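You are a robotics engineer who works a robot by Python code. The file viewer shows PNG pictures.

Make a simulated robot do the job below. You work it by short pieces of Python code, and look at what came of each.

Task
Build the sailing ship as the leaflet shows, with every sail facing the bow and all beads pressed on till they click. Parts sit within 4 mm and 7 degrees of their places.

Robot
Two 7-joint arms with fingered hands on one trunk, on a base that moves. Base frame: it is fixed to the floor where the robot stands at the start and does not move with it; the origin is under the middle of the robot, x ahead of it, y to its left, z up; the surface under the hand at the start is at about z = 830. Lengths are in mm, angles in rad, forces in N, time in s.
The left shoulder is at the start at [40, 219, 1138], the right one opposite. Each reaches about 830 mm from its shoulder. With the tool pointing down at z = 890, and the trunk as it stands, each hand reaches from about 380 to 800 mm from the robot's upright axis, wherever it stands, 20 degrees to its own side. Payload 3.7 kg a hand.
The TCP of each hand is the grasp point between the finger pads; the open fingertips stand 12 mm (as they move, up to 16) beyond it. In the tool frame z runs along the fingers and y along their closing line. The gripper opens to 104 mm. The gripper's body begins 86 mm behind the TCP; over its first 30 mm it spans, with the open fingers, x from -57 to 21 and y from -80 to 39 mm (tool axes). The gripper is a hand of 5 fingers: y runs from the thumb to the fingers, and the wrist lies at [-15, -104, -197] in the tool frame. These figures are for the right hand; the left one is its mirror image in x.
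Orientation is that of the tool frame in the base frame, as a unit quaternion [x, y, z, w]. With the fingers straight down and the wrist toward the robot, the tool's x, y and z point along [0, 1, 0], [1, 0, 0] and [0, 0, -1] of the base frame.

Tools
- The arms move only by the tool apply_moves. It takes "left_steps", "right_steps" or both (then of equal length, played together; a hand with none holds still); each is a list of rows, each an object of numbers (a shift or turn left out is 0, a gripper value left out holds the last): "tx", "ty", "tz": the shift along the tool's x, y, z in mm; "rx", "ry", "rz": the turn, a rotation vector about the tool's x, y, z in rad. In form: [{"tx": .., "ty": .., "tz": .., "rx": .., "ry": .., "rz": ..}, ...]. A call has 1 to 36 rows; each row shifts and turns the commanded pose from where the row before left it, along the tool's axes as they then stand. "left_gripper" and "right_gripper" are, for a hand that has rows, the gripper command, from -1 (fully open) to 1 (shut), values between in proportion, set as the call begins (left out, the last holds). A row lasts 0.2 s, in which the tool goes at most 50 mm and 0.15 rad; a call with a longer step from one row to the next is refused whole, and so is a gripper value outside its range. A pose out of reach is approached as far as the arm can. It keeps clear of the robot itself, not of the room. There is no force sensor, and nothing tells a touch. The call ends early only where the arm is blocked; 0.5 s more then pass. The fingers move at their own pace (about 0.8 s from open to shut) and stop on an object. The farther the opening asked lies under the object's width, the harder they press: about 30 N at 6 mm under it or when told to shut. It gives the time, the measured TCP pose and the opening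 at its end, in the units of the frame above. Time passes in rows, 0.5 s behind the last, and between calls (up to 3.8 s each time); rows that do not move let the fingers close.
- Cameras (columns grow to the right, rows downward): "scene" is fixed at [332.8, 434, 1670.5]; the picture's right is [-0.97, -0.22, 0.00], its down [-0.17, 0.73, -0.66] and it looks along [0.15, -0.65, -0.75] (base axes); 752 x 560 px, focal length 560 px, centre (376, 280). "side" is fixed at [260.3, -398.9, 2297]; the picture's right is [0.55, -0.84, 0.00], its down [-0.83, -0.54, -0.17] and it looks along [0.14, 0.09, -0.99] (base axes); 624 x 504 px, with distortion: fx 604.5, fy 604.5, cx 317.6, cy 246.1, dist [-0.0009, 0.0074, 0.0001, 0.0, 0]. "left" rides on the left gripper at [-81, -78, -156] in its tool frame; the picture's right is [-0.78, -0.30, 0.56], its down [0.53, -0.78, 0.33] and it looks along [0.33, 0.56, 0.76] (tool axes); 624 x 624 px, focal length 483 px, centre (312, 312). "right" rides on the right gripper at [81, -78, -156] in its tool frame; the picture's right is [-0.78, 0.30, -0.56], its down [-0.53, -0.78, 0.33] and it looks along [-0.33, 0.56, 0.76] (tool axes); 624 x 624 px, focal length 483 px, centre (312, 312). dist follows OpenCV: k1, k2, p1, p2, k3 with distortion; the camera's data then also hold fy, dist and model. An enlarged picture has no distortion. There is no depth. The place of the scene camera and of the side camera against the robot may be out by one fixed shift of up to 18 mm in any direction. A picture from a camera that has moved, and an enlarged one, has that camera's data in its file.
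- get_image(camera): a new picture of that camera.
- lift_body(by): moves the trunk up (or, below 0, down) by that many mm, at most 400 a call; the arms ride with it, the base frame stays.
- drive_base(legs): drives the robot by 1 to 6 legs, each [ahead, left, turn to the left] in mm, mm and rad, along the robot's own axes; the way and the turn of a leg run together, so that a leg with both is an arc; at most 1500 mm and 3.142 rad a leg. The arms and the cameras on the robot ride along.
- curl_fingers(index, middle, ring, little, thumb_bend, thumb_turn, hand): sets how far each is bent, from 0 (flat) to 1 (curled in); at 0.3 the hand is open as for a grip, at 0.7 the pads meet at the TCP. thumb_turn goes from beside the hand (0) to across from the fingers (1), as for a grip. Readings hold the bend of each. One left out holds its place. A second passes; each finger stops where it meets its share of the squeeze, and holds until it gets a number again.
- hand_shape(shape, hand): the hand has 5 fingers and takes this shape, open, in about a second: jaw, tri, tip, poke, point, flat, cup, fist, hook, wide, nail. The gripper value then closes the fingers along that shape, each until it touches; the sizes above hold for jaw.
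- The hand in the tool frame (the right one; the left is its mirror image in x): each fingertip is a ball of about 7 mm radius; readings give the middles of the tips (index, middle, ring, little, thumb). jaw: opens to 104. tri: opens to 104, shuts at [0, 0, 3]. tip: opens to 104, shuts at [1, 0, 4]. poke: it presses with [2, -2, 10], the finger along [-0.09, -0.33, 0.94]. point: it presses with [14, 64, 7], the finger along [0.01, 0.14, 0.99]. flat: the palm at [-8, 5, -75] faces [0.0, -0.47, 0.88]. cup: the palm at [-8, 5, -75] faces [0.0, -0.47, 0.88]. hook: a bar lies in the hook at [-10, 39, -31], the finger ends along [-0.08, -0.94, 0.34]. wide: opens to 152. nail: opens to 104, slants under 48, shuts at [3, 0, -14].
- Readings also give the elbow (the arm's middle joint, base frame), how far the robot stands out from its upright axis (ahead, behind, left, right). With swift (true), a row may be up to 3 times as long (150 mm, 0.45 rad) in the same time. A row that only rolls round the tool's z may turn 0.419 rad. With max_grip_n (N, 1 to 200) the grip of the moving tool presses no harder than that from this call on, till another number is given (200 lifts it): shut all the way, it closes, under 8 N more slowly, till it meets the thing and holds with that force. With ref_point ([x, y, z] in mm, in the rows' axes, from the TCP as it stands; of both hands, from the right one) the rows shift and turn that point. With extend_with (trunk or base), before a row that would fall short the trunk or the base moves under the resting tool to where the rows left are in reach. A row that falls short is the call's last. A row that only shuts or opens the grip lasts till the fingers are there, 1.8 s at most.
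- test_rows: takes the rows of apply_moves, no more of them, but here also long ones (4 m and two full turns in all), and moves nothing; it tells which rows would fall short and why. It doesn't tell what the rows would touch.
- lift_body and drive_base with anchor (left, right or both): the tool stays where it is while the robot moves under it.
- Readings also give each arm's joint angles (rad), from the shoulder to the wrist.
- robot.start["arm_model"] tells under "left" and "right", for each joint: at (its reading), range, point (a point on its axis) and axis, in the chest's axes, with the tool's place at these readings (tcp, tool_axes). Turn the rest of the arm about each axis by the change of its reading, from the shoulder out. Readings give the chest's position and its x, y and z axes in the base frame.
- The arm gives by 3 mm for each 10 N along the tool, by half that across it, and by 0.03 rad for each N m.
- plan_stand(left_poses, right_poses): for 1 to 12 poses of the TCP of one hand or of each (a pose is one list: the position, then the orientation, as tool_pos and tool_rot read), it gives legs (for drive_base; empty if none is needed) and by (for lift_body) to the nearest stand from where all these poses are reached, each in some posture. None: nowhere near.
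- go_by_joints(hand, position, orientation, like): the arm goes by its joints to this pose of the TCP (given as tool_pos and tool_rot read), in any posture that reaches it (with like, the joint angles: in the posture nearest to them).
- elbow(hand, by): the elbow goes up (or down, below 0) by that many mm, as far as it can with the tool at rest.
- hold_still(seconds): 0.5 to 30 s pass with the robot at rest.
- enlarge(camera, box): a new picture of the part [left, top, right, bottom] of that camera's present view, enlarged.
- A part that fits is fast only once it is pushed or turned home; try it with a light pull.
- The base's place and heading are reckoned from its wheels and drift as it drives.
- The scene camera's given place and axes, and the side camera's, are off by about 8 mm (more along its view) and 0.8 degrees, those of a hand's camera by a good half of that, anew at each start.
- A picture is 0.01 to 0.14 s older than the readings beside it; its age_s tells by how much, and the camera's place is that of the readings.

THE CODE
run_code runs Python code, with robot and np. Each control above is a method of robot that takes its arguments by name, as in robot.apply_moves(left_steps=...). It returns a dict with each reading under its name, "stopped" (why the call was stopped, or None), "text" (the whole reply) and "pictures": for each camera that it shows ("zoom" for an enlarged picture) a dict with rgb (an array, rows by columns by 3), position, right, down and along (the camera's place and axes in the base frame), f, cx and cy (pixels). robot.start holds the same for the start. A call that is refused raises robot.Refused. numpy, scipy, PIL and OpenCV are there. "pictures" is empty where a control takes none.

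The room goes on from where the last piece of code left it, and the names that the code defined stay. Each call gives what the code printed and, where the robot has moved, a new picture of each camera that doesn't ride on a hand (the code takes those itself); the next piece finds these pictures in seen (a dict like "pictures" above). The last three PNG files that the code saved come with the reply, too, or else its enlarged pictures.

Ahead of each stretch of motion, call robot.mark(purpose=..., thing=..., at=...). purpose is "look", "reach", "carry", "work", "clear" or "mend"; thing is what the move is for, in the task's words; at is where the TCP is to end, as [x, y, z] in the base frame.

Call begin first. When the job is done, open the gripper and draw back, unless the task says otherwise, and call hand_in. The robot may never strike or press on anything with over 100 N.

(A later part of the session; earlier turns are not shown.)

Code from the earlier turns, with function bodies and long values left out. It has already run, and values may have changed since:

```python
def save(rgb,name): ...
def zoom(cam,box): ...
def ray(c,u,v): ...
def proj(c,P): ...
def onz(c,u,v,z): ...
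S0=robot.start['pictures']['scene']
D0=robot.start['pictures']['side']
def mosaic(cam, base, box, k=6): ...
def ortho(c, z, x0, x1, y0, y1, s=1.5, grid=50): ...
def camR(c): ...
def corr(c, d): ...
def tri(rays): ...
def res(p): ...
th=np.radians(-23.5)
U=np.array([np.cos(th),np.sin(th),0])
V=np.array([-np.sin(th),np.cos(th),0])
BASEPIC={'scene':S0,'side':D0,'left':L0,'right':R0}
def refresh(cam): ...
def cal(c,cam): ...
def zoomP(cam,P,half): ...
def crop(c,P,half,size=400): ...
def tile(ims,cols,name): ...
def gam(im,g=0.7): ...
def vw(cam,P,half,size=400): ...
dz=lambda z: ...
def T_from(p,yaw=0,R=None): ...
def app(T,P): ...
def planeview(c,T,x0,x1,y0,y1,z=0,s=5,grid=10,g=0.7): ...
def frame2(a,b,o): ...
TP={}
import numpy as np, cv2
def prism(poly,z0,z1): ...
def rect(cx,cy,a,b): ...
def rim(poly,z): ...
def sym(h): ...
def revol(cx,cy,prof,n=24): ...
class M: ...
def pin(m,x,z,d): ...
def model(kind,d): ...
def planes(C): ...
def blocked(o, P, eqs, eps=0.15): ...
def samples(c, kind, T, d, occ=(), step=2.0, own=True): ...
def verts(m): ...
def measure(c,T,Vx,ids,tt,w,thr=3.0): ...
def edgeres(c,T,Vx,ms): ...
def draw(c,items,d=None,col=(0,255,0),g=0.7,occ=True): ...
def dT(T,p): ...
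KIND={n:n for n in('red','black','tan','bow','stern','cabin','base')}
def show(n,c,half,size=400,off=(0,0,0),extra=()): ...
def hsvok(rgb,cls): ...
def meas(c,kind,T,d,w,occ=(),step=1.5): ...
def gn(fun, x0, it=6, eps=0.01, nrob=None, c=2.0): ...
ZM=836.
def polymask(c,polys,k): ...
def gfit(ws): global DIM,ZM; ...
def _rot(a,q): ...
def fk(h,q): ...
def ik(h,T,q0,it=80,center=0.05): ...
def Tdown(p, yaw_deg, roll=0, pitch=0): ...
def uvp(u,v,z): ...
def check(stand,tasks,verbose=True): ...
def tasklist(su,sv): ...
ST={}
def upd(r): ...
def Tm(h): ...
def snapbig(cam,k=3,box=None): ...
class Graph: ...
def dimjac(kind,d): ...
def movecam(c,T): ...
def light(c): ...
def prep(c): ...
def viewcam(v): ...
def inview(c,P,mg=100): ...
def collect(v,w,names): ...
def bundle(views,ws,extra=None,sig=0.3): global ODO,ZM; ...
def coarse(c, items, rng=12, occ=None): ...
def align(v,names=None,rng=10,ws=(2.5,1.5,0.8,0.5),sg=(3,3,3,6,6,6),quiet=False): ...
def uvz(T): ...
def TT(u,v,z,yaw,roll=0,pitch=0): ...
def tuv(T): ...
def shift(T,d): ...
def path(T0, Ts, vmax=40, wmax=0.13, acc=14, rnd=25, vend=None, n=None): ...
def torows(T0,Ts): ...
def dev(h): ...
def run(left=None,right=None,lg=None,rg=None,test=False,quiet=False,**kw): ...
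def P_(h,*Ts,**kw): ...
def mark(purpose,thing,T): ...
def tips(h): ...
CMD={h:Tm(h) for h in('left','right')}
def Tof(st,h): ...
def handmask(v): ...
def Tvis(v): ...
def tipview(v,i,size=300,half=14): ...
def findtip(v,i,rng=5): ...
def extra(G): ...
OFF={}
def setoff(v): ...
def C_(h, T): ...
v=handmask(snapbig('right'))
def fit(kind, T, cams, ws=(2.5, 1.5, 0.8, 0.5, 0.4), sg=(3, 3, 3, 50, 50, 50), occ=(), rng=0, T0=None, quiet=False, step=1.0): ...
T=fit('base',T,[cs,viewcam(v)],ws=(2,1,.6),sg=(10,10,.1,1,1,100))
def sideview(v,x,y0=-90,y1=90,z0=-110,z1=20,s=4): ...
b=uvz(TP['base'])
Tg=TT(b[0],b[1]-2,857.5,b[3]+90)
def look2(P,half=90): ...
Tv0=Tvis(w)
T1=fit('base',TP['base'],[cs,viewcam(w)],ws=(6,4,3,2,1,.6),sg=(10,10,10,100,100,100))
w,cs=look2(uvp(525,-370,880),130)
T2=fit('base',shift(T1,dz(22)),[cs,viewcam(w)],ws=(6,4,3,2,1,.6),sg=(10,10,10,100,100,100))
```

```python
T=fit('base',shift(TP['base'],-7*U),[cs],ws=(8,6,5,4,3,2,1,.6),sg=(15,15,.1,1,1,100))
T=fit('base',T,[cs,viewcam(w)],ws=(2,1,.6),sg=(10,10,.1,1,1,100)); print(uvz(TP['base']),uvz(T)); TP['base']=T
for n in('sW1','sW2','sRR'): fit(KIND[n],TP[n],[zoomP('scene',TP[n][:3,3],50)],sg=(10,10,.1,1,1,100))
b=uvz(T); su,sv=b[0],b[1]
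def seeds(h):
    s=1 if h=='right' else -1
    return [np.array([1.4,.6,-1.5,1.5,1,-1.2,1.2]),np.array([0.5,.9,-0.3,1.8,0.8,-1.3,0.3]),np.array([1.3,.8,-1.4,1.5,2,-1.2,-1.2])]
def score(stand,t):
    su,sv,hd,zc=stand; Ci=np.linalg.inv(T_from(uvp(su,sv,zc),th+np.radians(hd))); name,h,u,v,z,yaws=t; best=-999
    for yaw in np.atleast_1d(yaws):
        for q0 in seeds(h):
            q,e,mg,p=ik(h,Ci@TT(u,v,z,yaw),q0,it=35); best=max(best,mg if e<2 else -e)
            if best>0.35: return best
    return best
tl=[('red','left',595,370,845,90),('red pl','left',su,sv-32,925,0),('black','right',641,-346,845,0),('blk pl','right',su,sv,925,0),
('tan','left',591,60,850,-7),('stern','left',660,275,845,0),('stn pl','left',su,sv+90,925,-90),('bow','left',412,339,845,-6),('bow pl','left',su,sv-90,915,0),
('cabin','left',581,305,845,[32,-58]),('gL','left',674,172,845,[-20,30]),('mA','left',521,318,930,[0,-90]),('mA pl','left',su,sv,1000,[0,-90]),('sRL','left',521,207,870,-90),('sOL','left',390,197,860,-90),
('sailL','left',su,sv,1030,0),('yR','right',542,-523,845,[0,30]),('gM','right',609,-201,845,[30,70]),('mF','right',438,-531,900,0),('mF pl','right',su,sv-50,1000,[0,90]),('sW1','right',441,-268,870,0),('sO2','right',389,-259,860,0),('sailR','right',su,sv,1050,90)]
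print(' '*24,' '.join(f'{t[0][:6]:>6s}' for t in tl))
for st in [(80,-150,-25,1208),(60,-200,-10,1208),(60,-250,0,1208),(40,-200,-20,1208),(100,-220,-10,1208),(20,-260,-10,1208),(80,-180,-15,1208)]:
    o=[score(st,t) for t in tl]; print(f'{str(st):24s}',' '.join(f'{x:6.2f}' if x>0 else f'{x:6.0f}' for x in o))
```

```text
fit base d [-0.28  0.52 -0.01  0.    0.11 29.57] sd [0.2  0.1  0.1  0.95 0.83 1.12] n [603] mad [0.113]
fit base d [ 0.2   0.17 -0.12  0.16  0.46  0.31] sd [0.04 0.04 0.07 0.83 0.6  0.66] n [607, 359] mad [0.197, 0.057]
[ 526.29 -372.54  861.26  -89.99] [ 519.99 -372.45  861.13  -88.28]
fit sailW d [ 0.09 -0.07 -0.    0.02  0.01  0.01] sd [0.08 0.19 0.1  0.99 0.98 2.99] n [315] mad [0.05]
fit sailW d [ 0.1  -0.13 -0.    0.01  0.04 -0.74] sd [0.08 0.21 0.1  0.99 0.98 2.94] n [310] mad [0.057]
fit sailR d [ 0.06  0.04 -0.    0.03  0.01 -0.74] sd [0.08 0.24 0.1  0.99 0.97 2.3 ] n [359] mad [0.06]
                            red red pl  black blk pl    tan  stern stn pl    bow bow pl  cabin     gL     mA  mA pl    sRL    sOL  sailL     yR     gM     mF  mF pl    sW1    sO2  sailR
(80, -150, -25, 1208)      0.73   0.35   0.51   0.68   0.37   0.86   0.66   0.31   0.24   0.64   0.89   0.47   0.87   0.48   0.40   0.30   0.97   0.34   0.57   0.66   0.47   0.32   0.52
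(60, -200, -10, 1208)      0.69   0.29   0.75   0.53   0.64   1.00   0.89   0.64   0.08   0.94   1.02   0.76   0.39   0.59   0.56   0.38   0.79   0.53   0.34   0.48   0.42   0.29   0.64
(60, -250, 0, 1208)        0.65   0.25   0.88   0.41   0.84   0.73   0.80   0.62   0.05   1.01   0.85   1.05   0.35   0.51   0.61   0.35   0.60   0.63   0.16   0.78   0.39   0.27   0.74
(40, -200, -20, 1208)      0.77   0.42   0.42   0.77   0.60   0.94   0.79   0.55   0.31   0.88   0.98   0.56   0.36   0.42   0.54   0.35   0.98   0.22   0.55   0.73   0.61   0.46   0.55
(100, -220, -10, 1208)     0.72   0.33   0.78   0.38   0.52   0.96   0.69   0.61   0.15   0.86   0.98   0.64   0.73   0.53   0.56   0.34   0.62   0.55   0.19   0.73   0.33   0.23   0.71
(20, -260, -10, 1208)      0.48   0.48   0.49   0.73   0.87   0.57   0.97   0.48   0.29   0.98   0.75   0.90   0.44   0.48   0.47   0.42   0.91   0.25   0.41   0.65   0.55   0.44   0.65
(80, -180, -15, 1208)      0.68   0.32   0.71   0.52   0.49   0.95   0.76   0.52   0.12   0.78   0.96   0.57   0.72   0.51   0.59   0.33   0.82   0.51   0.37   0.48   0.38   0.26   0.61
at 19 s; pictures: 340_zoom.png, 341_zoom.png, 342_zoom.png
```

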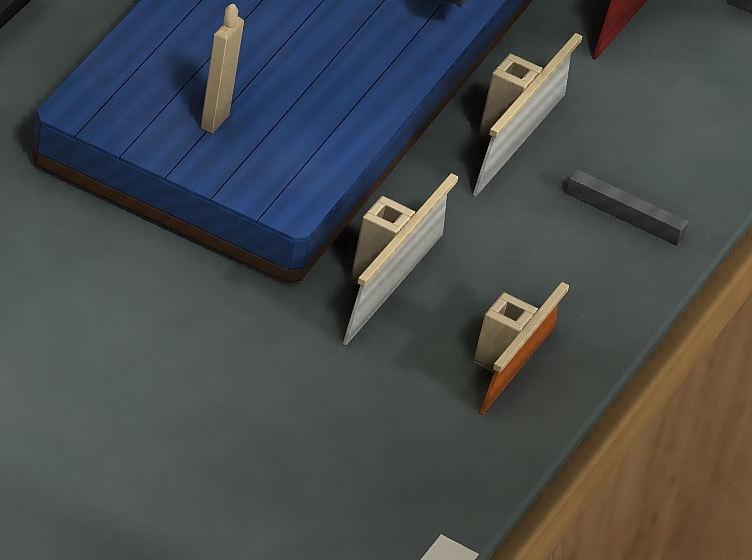

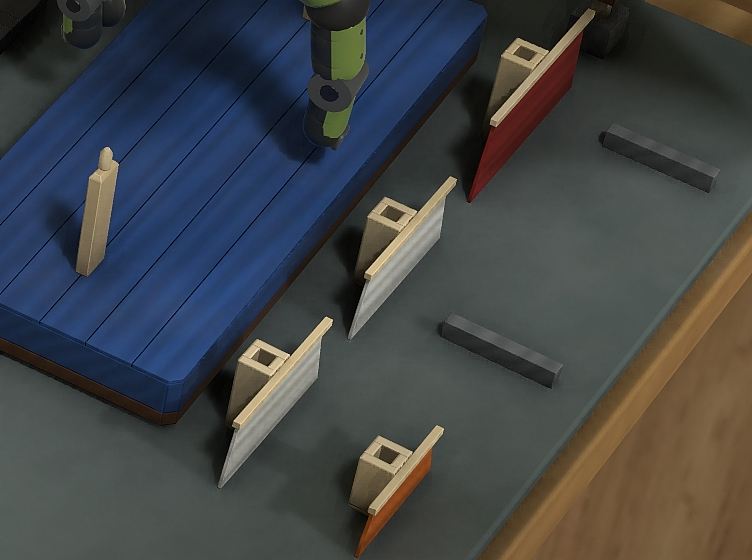

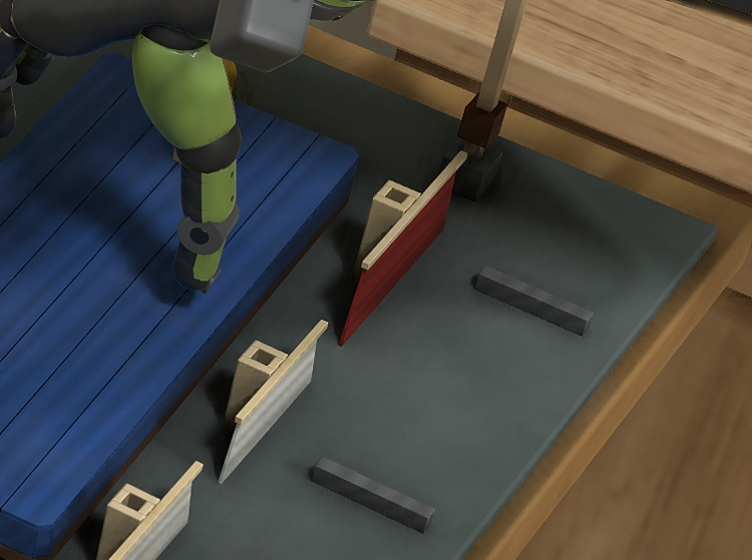

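```python
def none(): save(np.zeros((8,8,3),np.uint8),'n.png')
s0=cal(S0,'scene'); d0=cal(D0,'side')
Pc=tri([ray(s0,523,153),ray(d0,463,462)]); f3=lambda p:np.round([p@U,p@V,p[2]])
print('cabinet corner',f3(Pc),'front edge',f3(onz(s0,680,205,Pc[2])),'drawers',f3(onz(s0,580,108,Pc[2])),f3(onz(s0,725,160,Pc[2])))
print('table corners',f3(onz(s0,586,188,833)),f3(onz(s0,398,110,833)),f3(onz(s0,52,371,833)))
def score(stand,t):
    su,sv,hd,zc=stand; Ci=np.linalg.inv(T_from(uvp(su,sv,zc),th+np.radians(hd))); name,h,u,v,z,yaws=t[:6]; best=-999
    for yaw in np.atleast_1d(yaws):
        for q0 in seeds(h):
            q,e,mg,p=ik(h,Ci@TT(u,v,z,yaw,*t[6:]),q0,it=35); best=max(best,mg if e<2 else -e)
            if best>0.45: return best
    return best
print(TT(0,0,0,-90,20)[:3,2]@U)
tl=[('red','left',595,370,845,90),('red pl','left',su,sv-32,925,0),('black','right',641,-346,845,0),('blk pl','right',su,sv,925,0),
('stern','left',660,275,845,0),('bow','left',412,339,845,-6),('bow pl','left',su,sv-90,925,0),('gM_L','left',609,-201,845,[-20,-50]),
('sOL','left',390,197,860,-90),('sailL','left',su,sv,1040,0),('sailLF','left',su,sv-50,1020,0,-20),('L sRR','left',440,-462,870,-90,-20),('L sO2','left',389,-259,860,-90),('R sRR','right',440,-462,870,-90,15),('R sW2','right',441,-363,870,-90,15),('R pl','right',su,sv,1040,0),
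('yR','right',542,-523,845,[0,30]),('mF','right',438,-531,900,[0,90]),('mF pl','right',su,sv-50,1000,[0,90])]
print(' '*24,' '.join(f'{t[0][:6]:>6s}' for t in tl))
for st in [(40,-200,-20,1208),(20,-260,-10,1208),(30,-230,-18,1208),(50,-220,-22,1208),(30,-250,-15,1208),(60,-180,-28,1208)]:
    o=[score(st,t) for t in tl]; print(f'{str(st):24s}',' '.join(f'{x:6.2f}' if x>0 else f'{x:6.0f}' for x in o))
none()
```

```text
cabinet corner [ 538. -673.  799.] front edge [ 150. -713.  799.] drawers [ 505. -964.  799.] [ 110. -960.  799.]
table corners [ 343. -593.  833.] [ 881. -596.  833.] [888. 435. 833.]
0.34202014332566866
                            red red pl  black blk pl  stern    bow bow pl   gM_L    sOL  sailL sailLF  L sRR  L sO2  R sRR  R sW2   R pl     yR     mF  mF pl
(40, -200, -20, 1208)      0.77   0.42   0.42   0.77   0.94   0.55   0.31   0.78   0.54   0.34   0.51   0.55   0.38   0.07   0.03   0.70   0.98   0.55   0.73
(20, -260, -10, 1208)      0.48   0.48   0.49   0.73   0.57   0.48   0.29   0.96   0.47   0.41   0.61   0.46   0.49   0.06     -7   0.62   0.91   0.80   0.65
(30, -230, -18, 1208)      0.82   0.43   0.37   0.77   0.94   0.63   0.37   0.81   0.49   0.36   0.54   0.59   0.39   0.06   0.03   0.67   0.97   0.52   0.74
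(50, -220, -22, 1208)      0.84   0.38   0.35   0.74   0.90   0.53   0.41   0.68   0.53   0.32   0.47   0.68   0.29   0.06   0.03   0.68   0.97   0.52   0.71
(30, -250, -15, 1208)      0.78   0.45   0.41   0.76   0.83   0.67   0.37   0.84   0.46   0.37   0.56   0.58   0.40   0.06     -6   0.64   0.96   0.46   0.69
(60, -180, -28, 1208)      0.84   0.35   0.30   0.73   0.84   0.32   0.38   0.61   0.40   0.29   0.42   0.71   0.25   0.11   0.04   0.73   0.90   0.63   0.78
at 19 s; pictures: n.png
```

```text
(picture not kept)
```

```python
STAND=(30,-230,-17)
def pre(T):
    # the pose now that the coming drive turns into T
    A=T_from(uvp(STAND[0],STAND[1],0),np.radians(STAND[2])); return np.linalg.inv(A)@T
def TT(u,v,z,yaw,roll=0,pitch=0): return Tdown(uvp(u,v,z),yaw-23.5,roll,pitch)
PARK=TT(500,-680,1020,75,0,-10); print(PARK[:3,2]@U,PARK[:3,2]@V)
for t in [('park','right',500,-680,1020,75,0,10),('park','right',500,-680,1020,75,0,-10),('L sRR','left',440,-462,870,-90,20),('L sW2','left',441,-363,870,-90,20),('sailLF','left',su,sv-50,1020,0,20),('sailLM','left',su,sv,1045,0,20)]: print(t,round(score((*STAND,1208),t),2))
for n in('red','mA','mB','cabin'): print(n,uvz(TP[n]))
def grasp(n,x,y,z,yaw,roll=0,pitch=0):
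    # tool pose over the part's point (x,y); yaw of the closing line from the part's x axis
    T=TP[n]; p=app(T,[x,y,0]); return Tdown([p[0],p[1],z],np.degrees(np.arctan2(T[1,0],T[0,0]))+yaw,roll,pitch)
Tg=grasp('red',32,0,848.0,90); print(tuv(Tg),tuv(pre(PARK)))
pl=P_('left',C_('left',shift(Tg,dz(22))),vmax=35,vend=8); pr=P_('right',shift(CMD['right'],dz(70)),pre(PARK))
run(pl+[C_('left',Tg)],pr,test=True); none()
```

```text
0.04494345552754776 0.16773125949652062
('park', 'right', 500, -680, 1020, 75, 0, 10) 0.42
('park', 'right', 500, -680, 1020, 75, 0, -10) 0.3
('L sRR', 'left', 440, -462, 870, -90, 20) 0.6
('L sW2', 'left', 441, -363, 870, -90, 20) 0.55
('sailLF', 'left', np.float64(519.9904741323749), np.float64(-422.4497641065446), 1020, 0, 20) 0.25
('sailLM', 'left', np.float64(519.9904741323749), np.float64(-372.4497641065446), 1045, 0, 20) 0.25
red [563.23 369.71 837.3   -0.96]
mA [519.6  317.99 860.11   0.29]
mB [519.26 280.06 860.52  -0.12]
cabin [580.09 305.01 837.3  -57.61]
[595.23 369.17 848.    89.04] [ 581.03 -292.92 1020.     92.  ]
every row is in reach
left fingertips at the last pose, as now bent (base frame): [[713.0, 126.0, 845.0], [697.0, 133.0, 845.0], [666.0, 105.0, 904.0], [656.0, 109.0, 911.0], [679.0, 72.0, 846.0]]
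right fingertips at the last pose, as now bent (base frame): [[426.0, -452.0, 1026.0], [442.0, -458.0, 1026.0], [457.0, -465.0, 1029.0], [471.0, -472.0, 1045.0], [396.0, -544.0, 1010.0]]
at 19 s; pictures: scene, side, n.png
```

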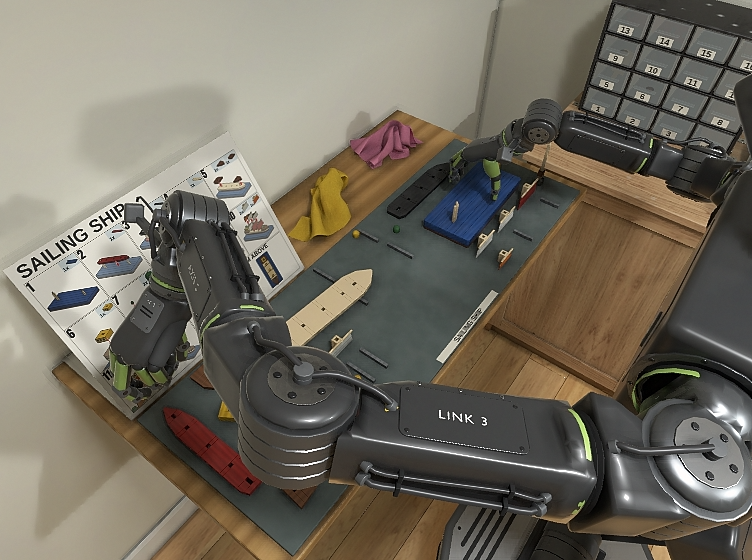

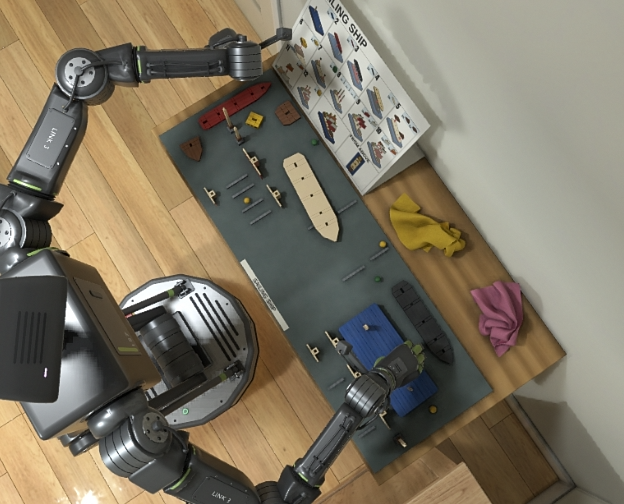

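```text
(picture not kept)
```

```python
mark('reach','red hull',Tg)
run(pl,pr)
def look(h,names=None,rng=6,k=3):
    v=handmask(snapbig(h,k)); v['TP']={n:t.copy() for n,t in TP.items()}; align(v,names,rng=rng); setoff(v)
    print(h,'vis',tuv(Tvis(v)),'cmd',tuv(CMD[h])); return v
v=look('left'); C1=v
def over(v,items,size=700):
    c=viewcam(v); s=size/c['rgb'].shape[1]; n=dict(c); n['rgb']=cv2.resize(c['rgb'],None,fx=s,fy=s,interpolation=cv2.INTER_AREA); n['mask']=None
    for k in('f','fy','cx','cy'): n[k]=c[k]*s
    return draw(n,items)
def its(*ns): return [(KIND[n],TP[n]) for n in ns]
tile([over(v,its('red','cabin')),vw('scene',uvp(570,340,900),110,700)],2,'v.png')
```

```text
left t 23.7 rows 17 cmd [596.97 367.45 868.12  89.36] dev [-3.06  1.58  1.18 -0.95 -0.65  0.22] w 48.5
right t 23.7 rows 17 cmd [ 581.03 -292.92 1020.     92.  ] dev [-1.74 -0.85  0.8   2.02  3.23 -1.95] w 81.2
left vn [ 0.25  0.81 -0.62  0.85 -0.69 -2.51] n 627 mad 0.029 ['red', 'bow', 'stern', 'cabin', 'mA', 'kmA']
left vis [593.91 368.14 869.41  89.47] cmd [596.97 367.45 868.12  89.36]
at 24 s; pictures: scene, side, v.png
```

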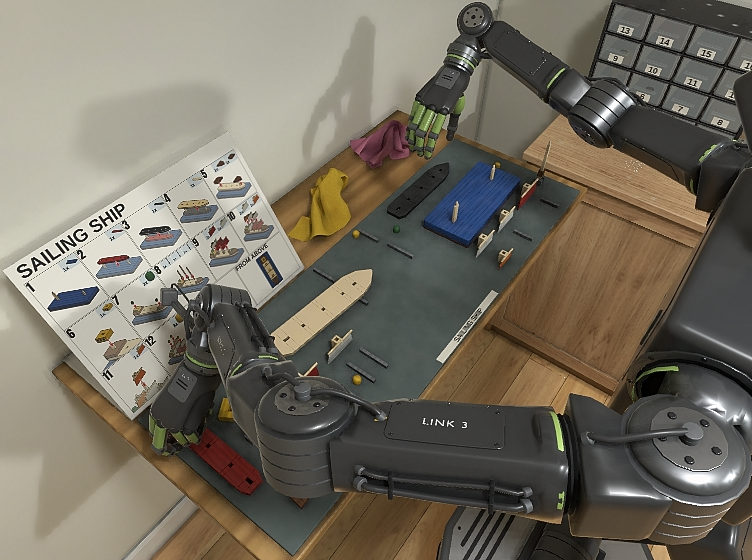

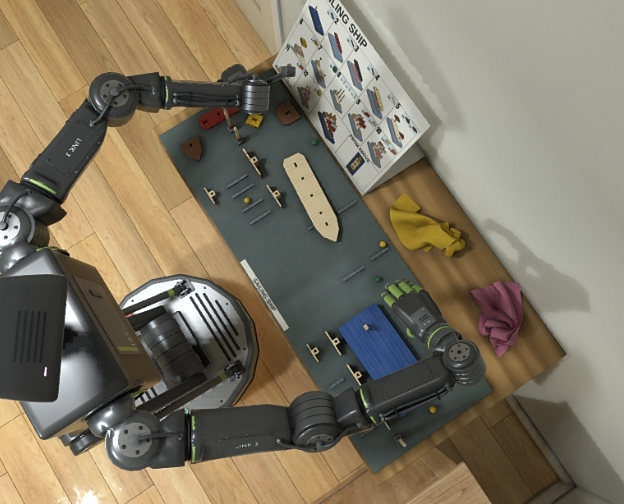

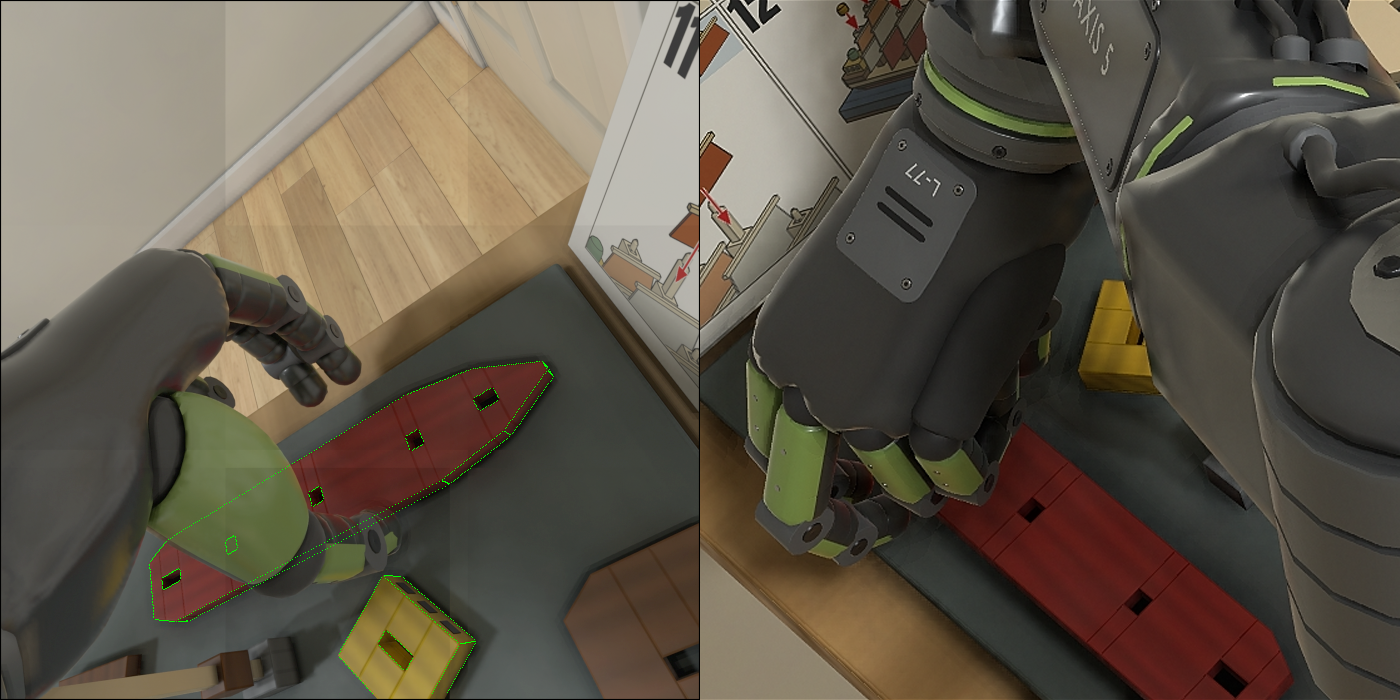

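```python
run(left=P_('left',C_('left',Tg),vmax=10,acc=6,vend=4))
run(left=[CMD['left']],lg=1,max_grip_n=10); print(tips('left'))
mark('carry','red hull',TT(520,-404,950,0))
run(left=P_('left',shift(CMD['left'],dz(25)),vmax=12,acc=4,vend=8)); print(tips('left'))
Tp=TP.pop('red')
v=look('left'); 
def inhand(v,kind,T,**kw):
    T=fit(kind,T,[viewcam(v)],**kw); return T,np.linalg.inv(Tvis(v))@T
def pr_(H): print('in hand',H[:3,3],'axes x',H[:3,0].round(3),'z',H[:3,2].round(3))
T,H=inhand(v,'red',shift(Tp,dz(25)),rng=4,sg=(4,4,4,100,60,60)); print(uvz(T)); pr_(H)
tile([over(v,[('red',T)]+its('cabin'))],1,'v.png')
```

```text
left t 25.0 rows 4 cmd [598.29 368.48 846.71  88.93] dev [-1.38  1.42  3.49  0.51  0.18 -2.43] w 48.5
left t 25.7 rows 1 cmd [598.29 368.48 846.71  88.93] dev [-1.29  1.46  3.59  0.9  -1.78 -0.48] w 36.7
[[ -9.1  25.2   4. ]
 [  9.1  24.5   4.8]
 [ 24.8  -6.9 -54.9]
 [ 36.2  -8.1 -62.2]
 [  0.4 -27.3   2.9]]
left t 27.0 rows 4 cmd [598.29 368.48 871.71  88.93] dev [-1.31  2.76  2.39  0.51  0.18 -2.43] w 13.5
[[ -9.   13.9   4.1]
 [  9.1  13.8   4.5]
 [ 25.4  -6.8 -55.8]
 [ 36.1  -9.  -63.3]
 [  0.2 -14.3   2.6]]
left vn [-0.5   1.4  -0.1  -1.39  1.35  0.3 ] n 363 mad 0.036 ['bow', 'stern', 'cabin', 'mA', 'kmA']
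left vis [595.92 369.95 873.79  88.8 ] cmd [598.29 368.48 871.71  88.93]
fit red d [   6.68    8.07   -4.04   57.22 -163.97  -96.96] sd [ 0.44  0.39  0.84 13.47  4.87  2.53] n [35] mad [0.163]
[570.05 377.67 858.25  -6.83]
in hand [26.01  7.21 15.56] axes x [-0.98 -0.1  -0.16] z [ 0.17 -0.05 -0.98]
at 27 s; pictures: scene, side, v.png
```

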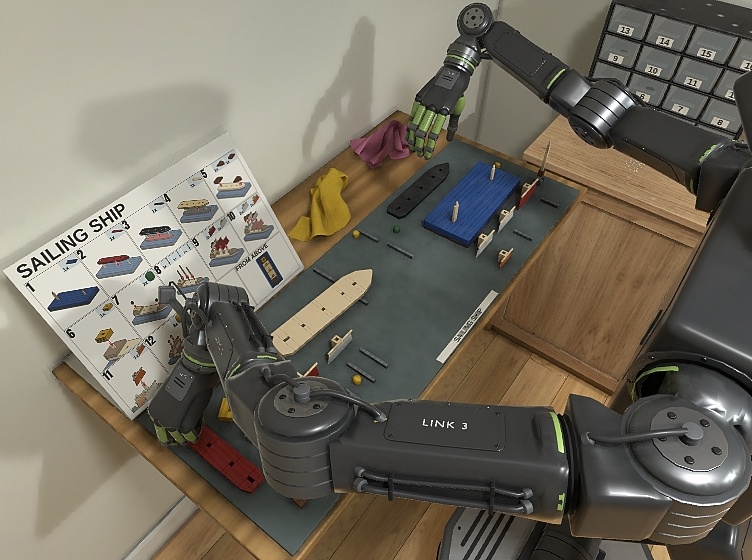

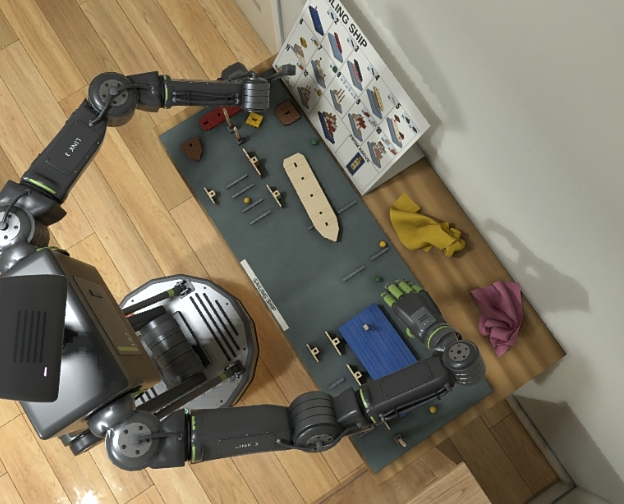

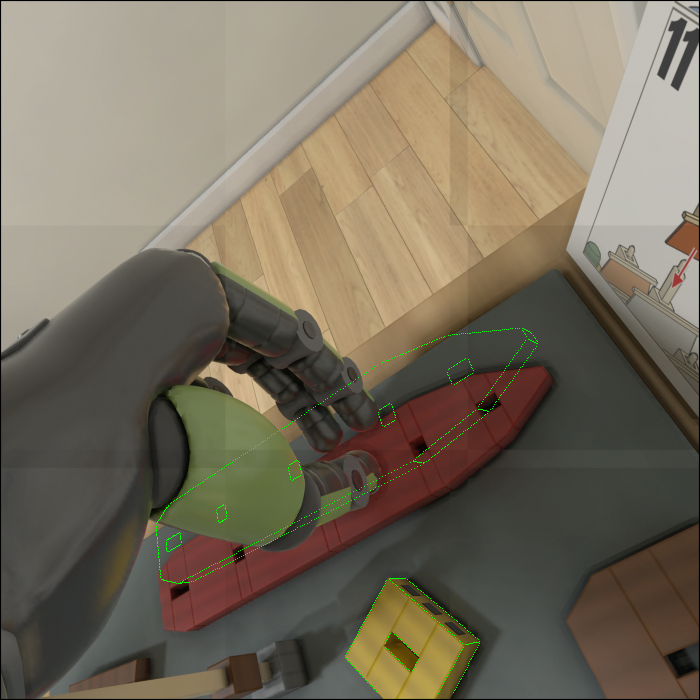

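```python
T=fit('red',Tp,[viewcam(v)],rng=6,sg=(6,6,.1,1,1,60)); print(uvz(Tp),uvz(T)); TP['red']=T
BASEPIC['left']=refresh('left')
Pt=Tm('left')[:3,3]
ims=[gam(vw('left',Pt+dz(8),32,600)['rgb'],.5),gam(vw('scene',Pt+dz(8),45,600)['rgb'],.5)]
tile(ims,2,'v.png')
```

```text
fit red d [ 0.14 -1.79 -0.03  0.01 -0.36 12.56] sd [0.09 0.05 0.09 0.99 0.83 0.64] n [475] mad [0.037]
[563.23 369.71 837.3   -0.96] [563.34 367.91 837.27  -0.24]
at 27 s; pictures: v.png
```

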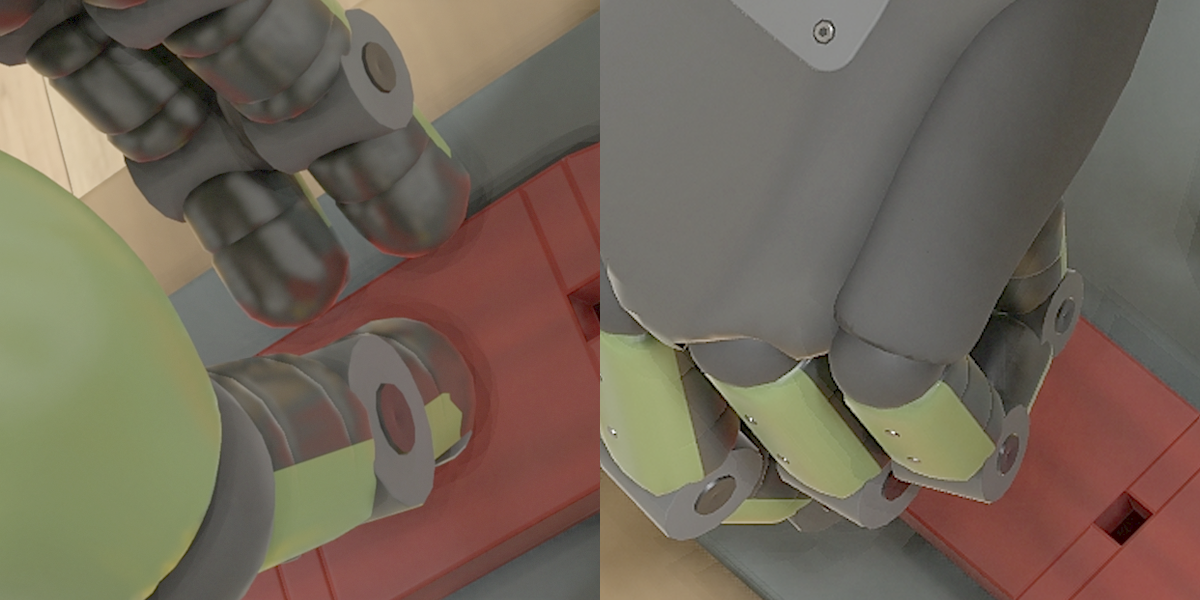

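```python
def gv(w): return float(np.clip(1-2*(w+1)/104,-1,1))
Tg=grasp('red',32,0,845.5,90,0,-1.5)
mark('mend','red hull',Tg)
run(left=P_('left',C_('left',shift(Tg,dz(18))),vmax=6,acc=4,n=3)+path(C_('left',shift(Tg,dz(18))),[C_('left',Tg)],vmax=8,acc=6,vend=4),lg=gv(47)); print(tips('left')[[0,1,4]])
Tp=TP.pop('red'); o=OFF['left']
v=look('left'); Tv=Tvis(v); print('tips z',app(Tv,tips('left'))[[0,1,4],2]-ZM)
T=fit('red',Tp,[viewcam(v)],sg=(3,3,3,30,30,30)); TP['red']=Tp
Pt=Tm('left')[:3,3]
tile([gam(vw('left',Pt+dz(-3),45,700)['rgb'],.5)],1,'v.png')
```

```text
left t 29.1 rows 7 cmd [597.71 366.31 843.42  89.89] dev [-1.14  2.13  6.08 -6.38 -4.01  1.11] w 47.1
[[ -8.5  31.2   4.3]
 [  8.6  30.8   4.3]
 [ -0.8 -32.3   3.4]]
left vn [-0.98  0.82 -0.1   1.88  3.44 -1.89] n 324 mad 0.052 ['stern', 'cabin', 'mA', 'kmA']
left vis [596.15 368.14 849.49  89.92] cmd [597.71 366.31 843.42  89.89]
tips z [8.63 8.49 8.11]
fit red d [ 0.12  0.05 -0.1   1.58 -5.68 -0.96] sd [0.14 0.21 0.35 7.77 3.97 1.87] n [330] mad [0.037]
at 29 s; pictures: scene, side, v.png
```

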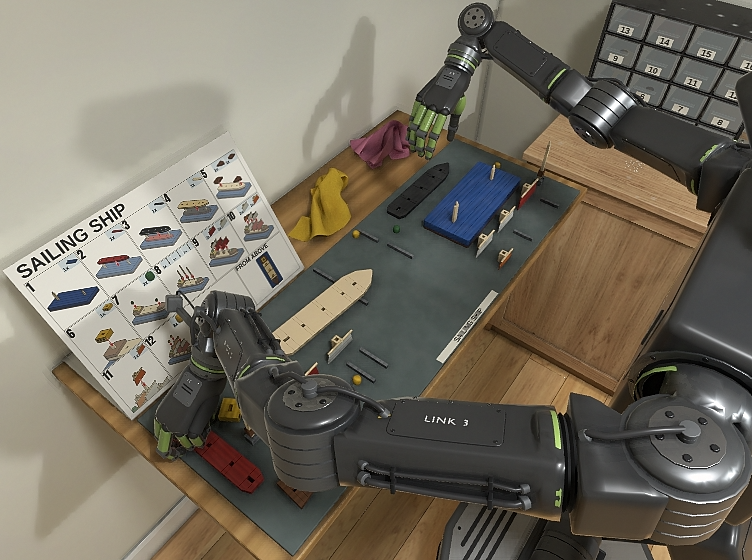

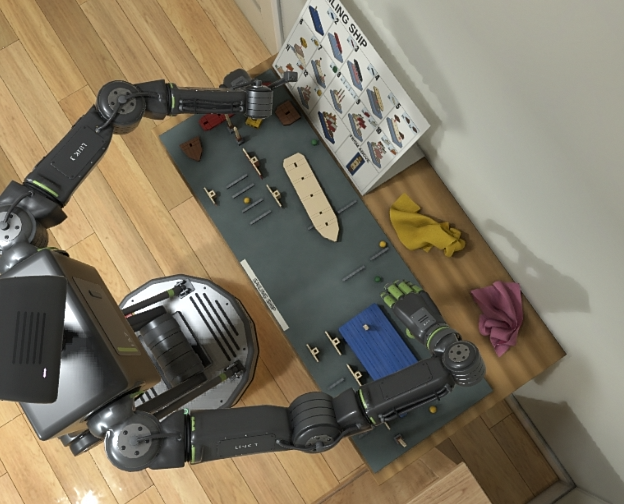

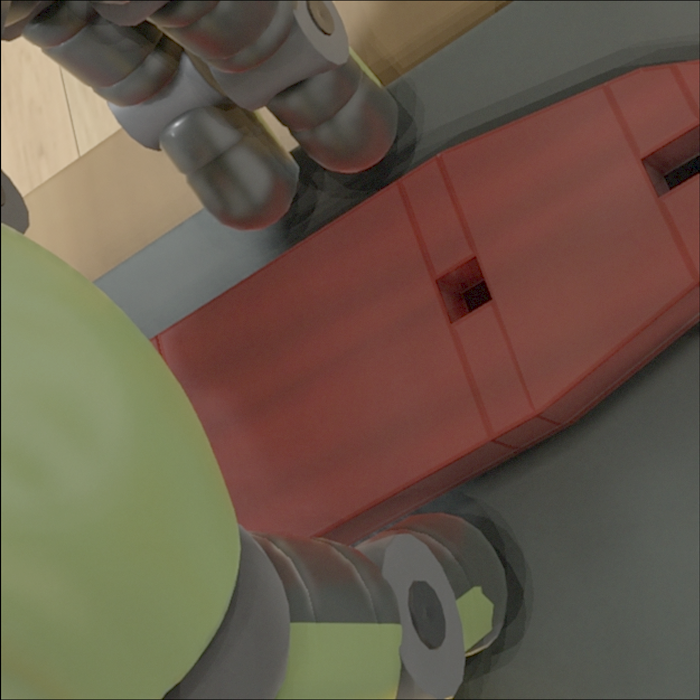

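```python
OFF['left']=o
run(left=[CMD['left']],lg=1,max_grip_n=15); print(tips('left')[[0,1,4]])
Pt=Tm('left')[:3,3]; refresh('left'); a=gam(vw('left',Pt+dz(-3),45,600)['rgb'],.5)
run(left=P_('left',shift(CMD['left'],dz(14)),vmax=6,acc=3,vend=6)); print(tips('left')[[0,1,4]])
Tp=TP.pop('red'); v=look('left')
T,H=inhand(v,'red',shift(Tp,dz(10)),rng=8,sg=(4,4,4,100,60,60)); print(uvz(T)); pr_(H)
Pt=Tm('left')[:3,3]
tile([a,gam(vw('left',Pt+dz(-3),45,600)['rgb'],.5),over(v,[('red',T)],600)],3,'v.png')
```

```text
left t 30.4 rows 1 cmd [597.71 366.31 843.42  89.89] dev [ -0.32  -0.02   5.98 -14.62  -3.67   1.12] w 34.2
[[ -7.6  19.2   2.7]
 [  9.5  20.4   3.8]
 [  0.6 -29.3   2.7]]
left t 31.7 rows 4 cmd [597.71 366.31 857.42  89.89] dev [-1.63  2.25  3.08 -4.83 -1.65  1.14] w 24.7
[[ -9.5  15.1   3.7]
 [  7.9  16.2   3. ]
 [  0.9 -24.1   2.8]]
left vn [-0.46  1.25  0.99  0.54  3.56 -2.84] n 372 mad 0.046 ['stern', 'cabin', 'mA', 'kmA']
left vis [595.39 368.15 859.14  90.  ] cmd [597.71 366.31 857.42  89.89]
fit red d [ -1.72  -3.74  -2.76 178.74   1.78 -64.29] sd [ 0.11  0.14  0.36 12.5   3.79  1.12] n [318] mad [0.032]
[561.61 364.18 844.51  -3.9 ]
in hand [33.86 -4.3  14.34] axes x [-1.   -0.07  0.01] z [-0.   -0.16 -0.99]
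at 32 s; pictures: scene, side, v.png
```

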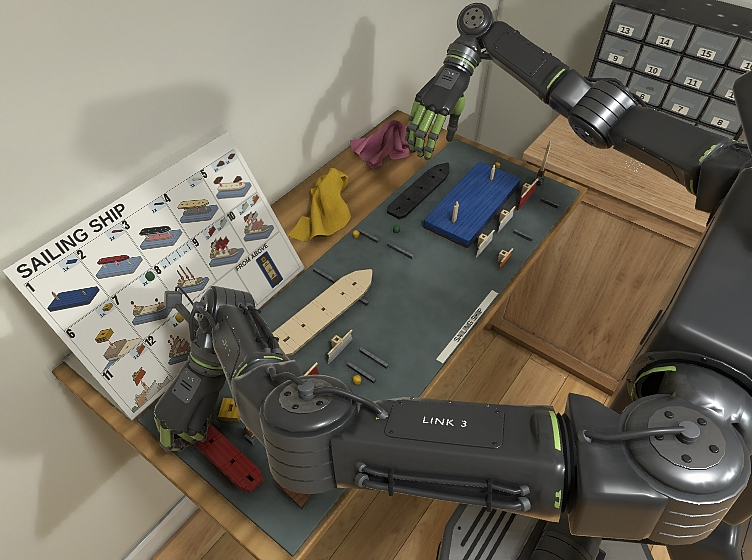

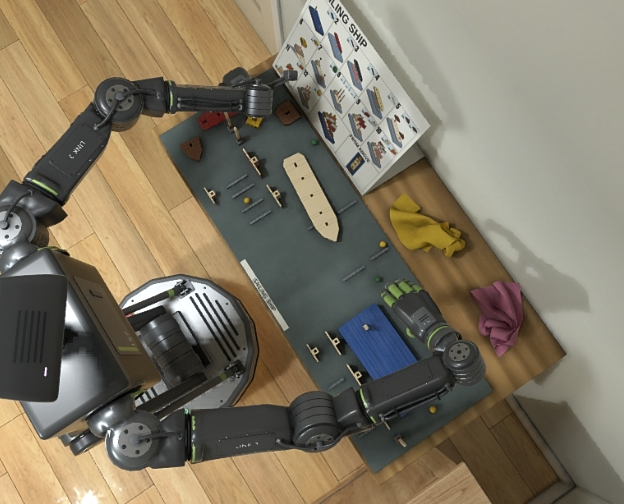

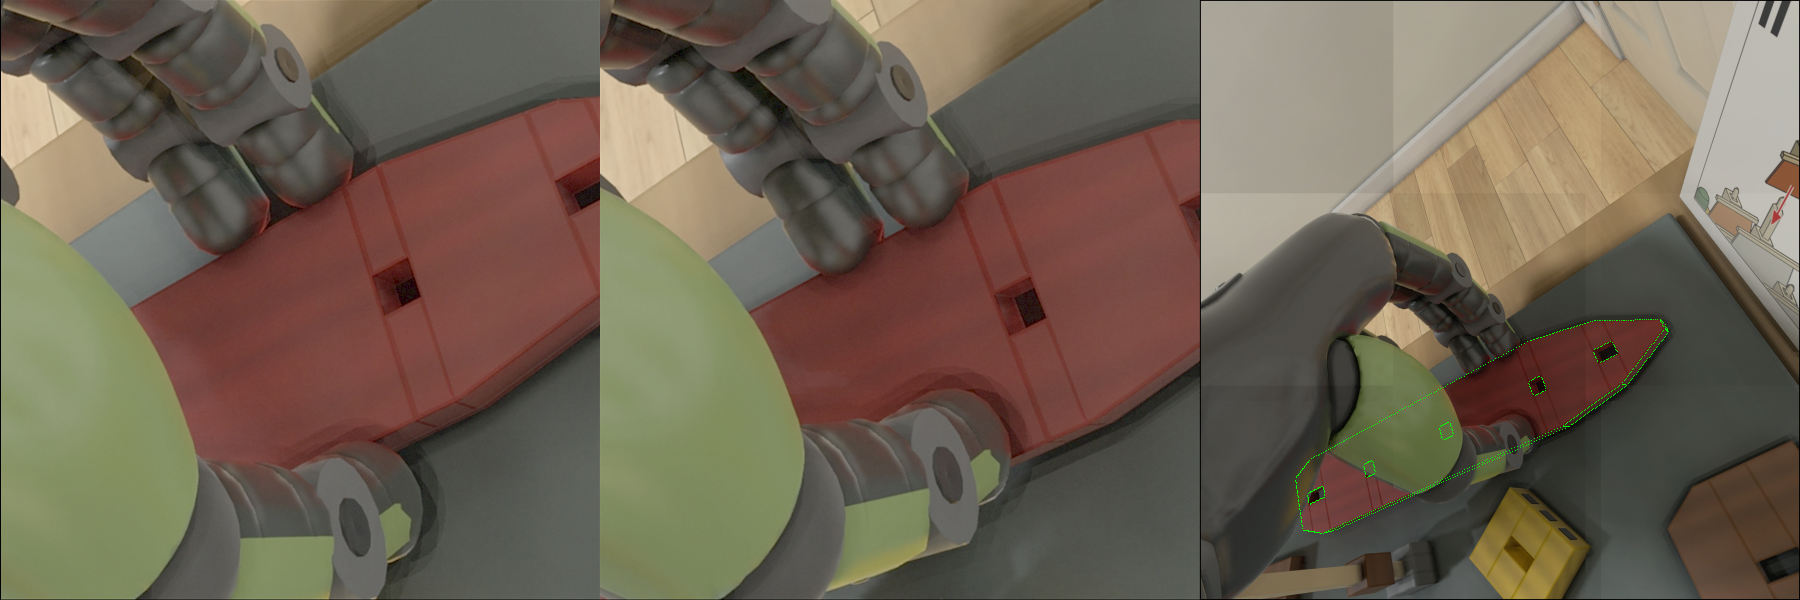

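```python
v=handmask(snapbig('left')); v['TP']=dict(TP); align(v,rng=3)
T=fit('red',T,[viewcam(v)],rng=8,sg=(6,6,8,200,60,60)); print(uvz(T),T[:3,2])
tile([over(v,[('red',T)],700)],1,'v.png')
```

```text
left vn [-0.43  1.26  1.    0.53  3.42 -2.75] n 379 mad 0.047 ['stern', 'cabin', 'mA', 'kmA']
fit red d [  1.42   0.9    5.01 253.92  20.86 -11.31] sd [0.11 0.1  0.38 9.42 4.62 0.84] n [246] mad [0.086]
[563.06 364.08 849.59  -4.16] [-0.17 -0.38  0.91]
at 32 s; pictures: v.png
```

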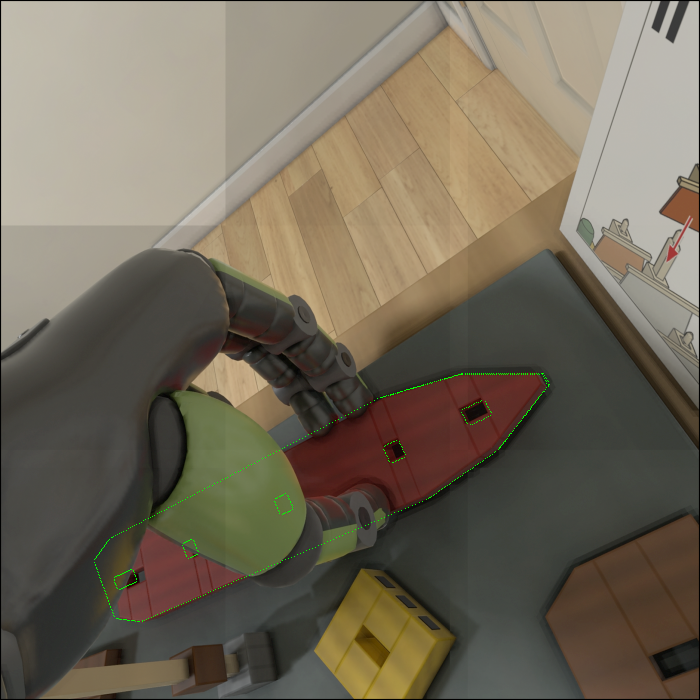

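```python
T=Tvis(v)@H
cs=zoomP('scene',uvp(520,365,850),70); cd=zoomP('side',uvp(520,365,850),80)
T=fit('red',T,[viewcam(v),cs,cd],ws=(2,1.5,1,.6,.4),sg=(6,6,8,200,60,60)); print(uvz(T),T[:3,2]@U,T[:3,2]@V); pr_(np.linalg.inv(Tvis(v))@T)
tile([tipview(v,0,400,20),tipview(v,1,400,20),tipview(v,4,400,20),crop(dict(cs,rgb=draw(cs,[('red',T)])),uvp(510,365,850),65,400)],4,'v.png')
```

```text
fit red d [-0.13  0.08 -0.07 -0.86  5.81  0.43] sd [0.06 0.06 0.14 8.72 2.25 0.6 ] n [315, 355, 248] mad [0.05, 0.057, 0.046]
[561.48 364.29 844.45  -3.81] 0.0009408566427749232 -0.17728742220984123
in hand [33.99 -4.2  14.39] axes x [-1.   -0.07  0.02] z [-0.01 -0.15 -0.99]
at 32 s; pictures: v.png
```

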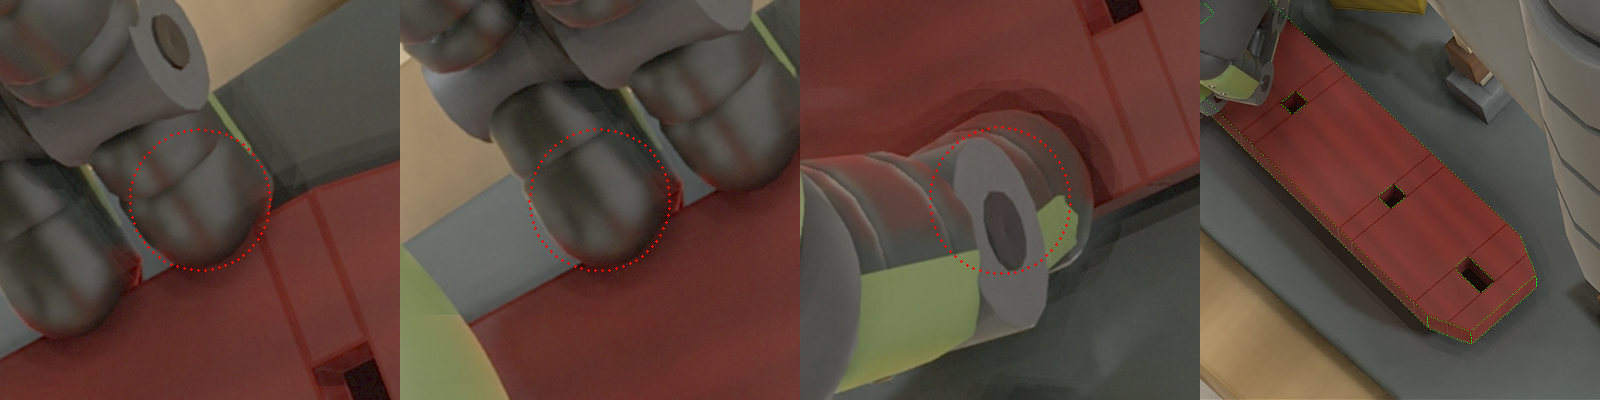

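```python
mark('mend','red hull',TT(585,366,885,90))
run(left=[shift(CMD['left'],dz(-5))]+path(shift(CMD['left'],dz(-5)),[C_('left',TT(585,366,885,89))],vmax=12,acc=6),lg=gv(48))
upd(robot.hand_shape(shape='nail',hand='left')); print(ST['left_width'],tips('left'),ST['left_bend'])
run(left=[CMD['left']],lg=gv(46)); print(tips('left'),ST['left_bend'])
v=look('left')
Tp=fit('red',Tp,[viewcam(v)],ws=(8,6,4,2.5,1.5,.8,.5),rng=10,sg=(10,10,.1,1,1,100)); print(uvz(Tp)); TP['red']=Tp
Pt=Tm('left')[:3,3]
tile([over(v,its('red'),600),gam(vw('left',Pt+dz(8),45,600)['rgb'],.5),gam(vw('scene',Pt+dz(20),60,600)['rgb'],.5)],3,'v.png')
```

```text
left t 33.4 rows 6 cmd [587.32 364.15 883.28  88.9 ] dev [-1.09  1.97  3.22  2.88  3.63 -0.  ] w 49.3
91.7 [[  0.4  58.6   1.6]
 [  8.   -2.7 -44.4]
 [ 24.8  -6.5 -54.7]
 [ 36.2  -8.1 -62.3]
 [  0.3 -58.7   2.4]] [0.32, 0.91, 0.95, 0.96, 0.34, 0.98]
left t 36.3 rows 1 cmd [587.32 364.15 883.28  88.9 ] dev [-1.17  2.16  2.92  2.88  3.63 -0.  ] w 45.8
[[ -1.4  30.1 -14.4]
 [  9.2  -3.9 -46.8]
 [ 24.8  -6.5 -54.7]
 [ 36.2  -8.1 -62.3]
 [ -1.1 -30.9 -13.9]] [0.61, 0.93, 0.95, 0.96, 0.39, 1.0]
left vn [ 0.48  0.9  -0.2  -1.49  0.55  0.23] n 450 mad 0.038 ['bow', 'stern', 'cabin', 'mA', 'kmA']
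left vis [586.01 365.08 885.66  88.93] cmd [587.32 364.15 883.28  88.9 ]
fit red d [ -2.12  -4.08  -0.01  -0.01   0.02 -59.41] sd [0.07 0.05 0.09 0.99 0.9  0.7 ] n [361] mad [0.032]
[561.2  363.84 837.26  -3.65]
at 36 s; pictures: scene, side, v.png
```

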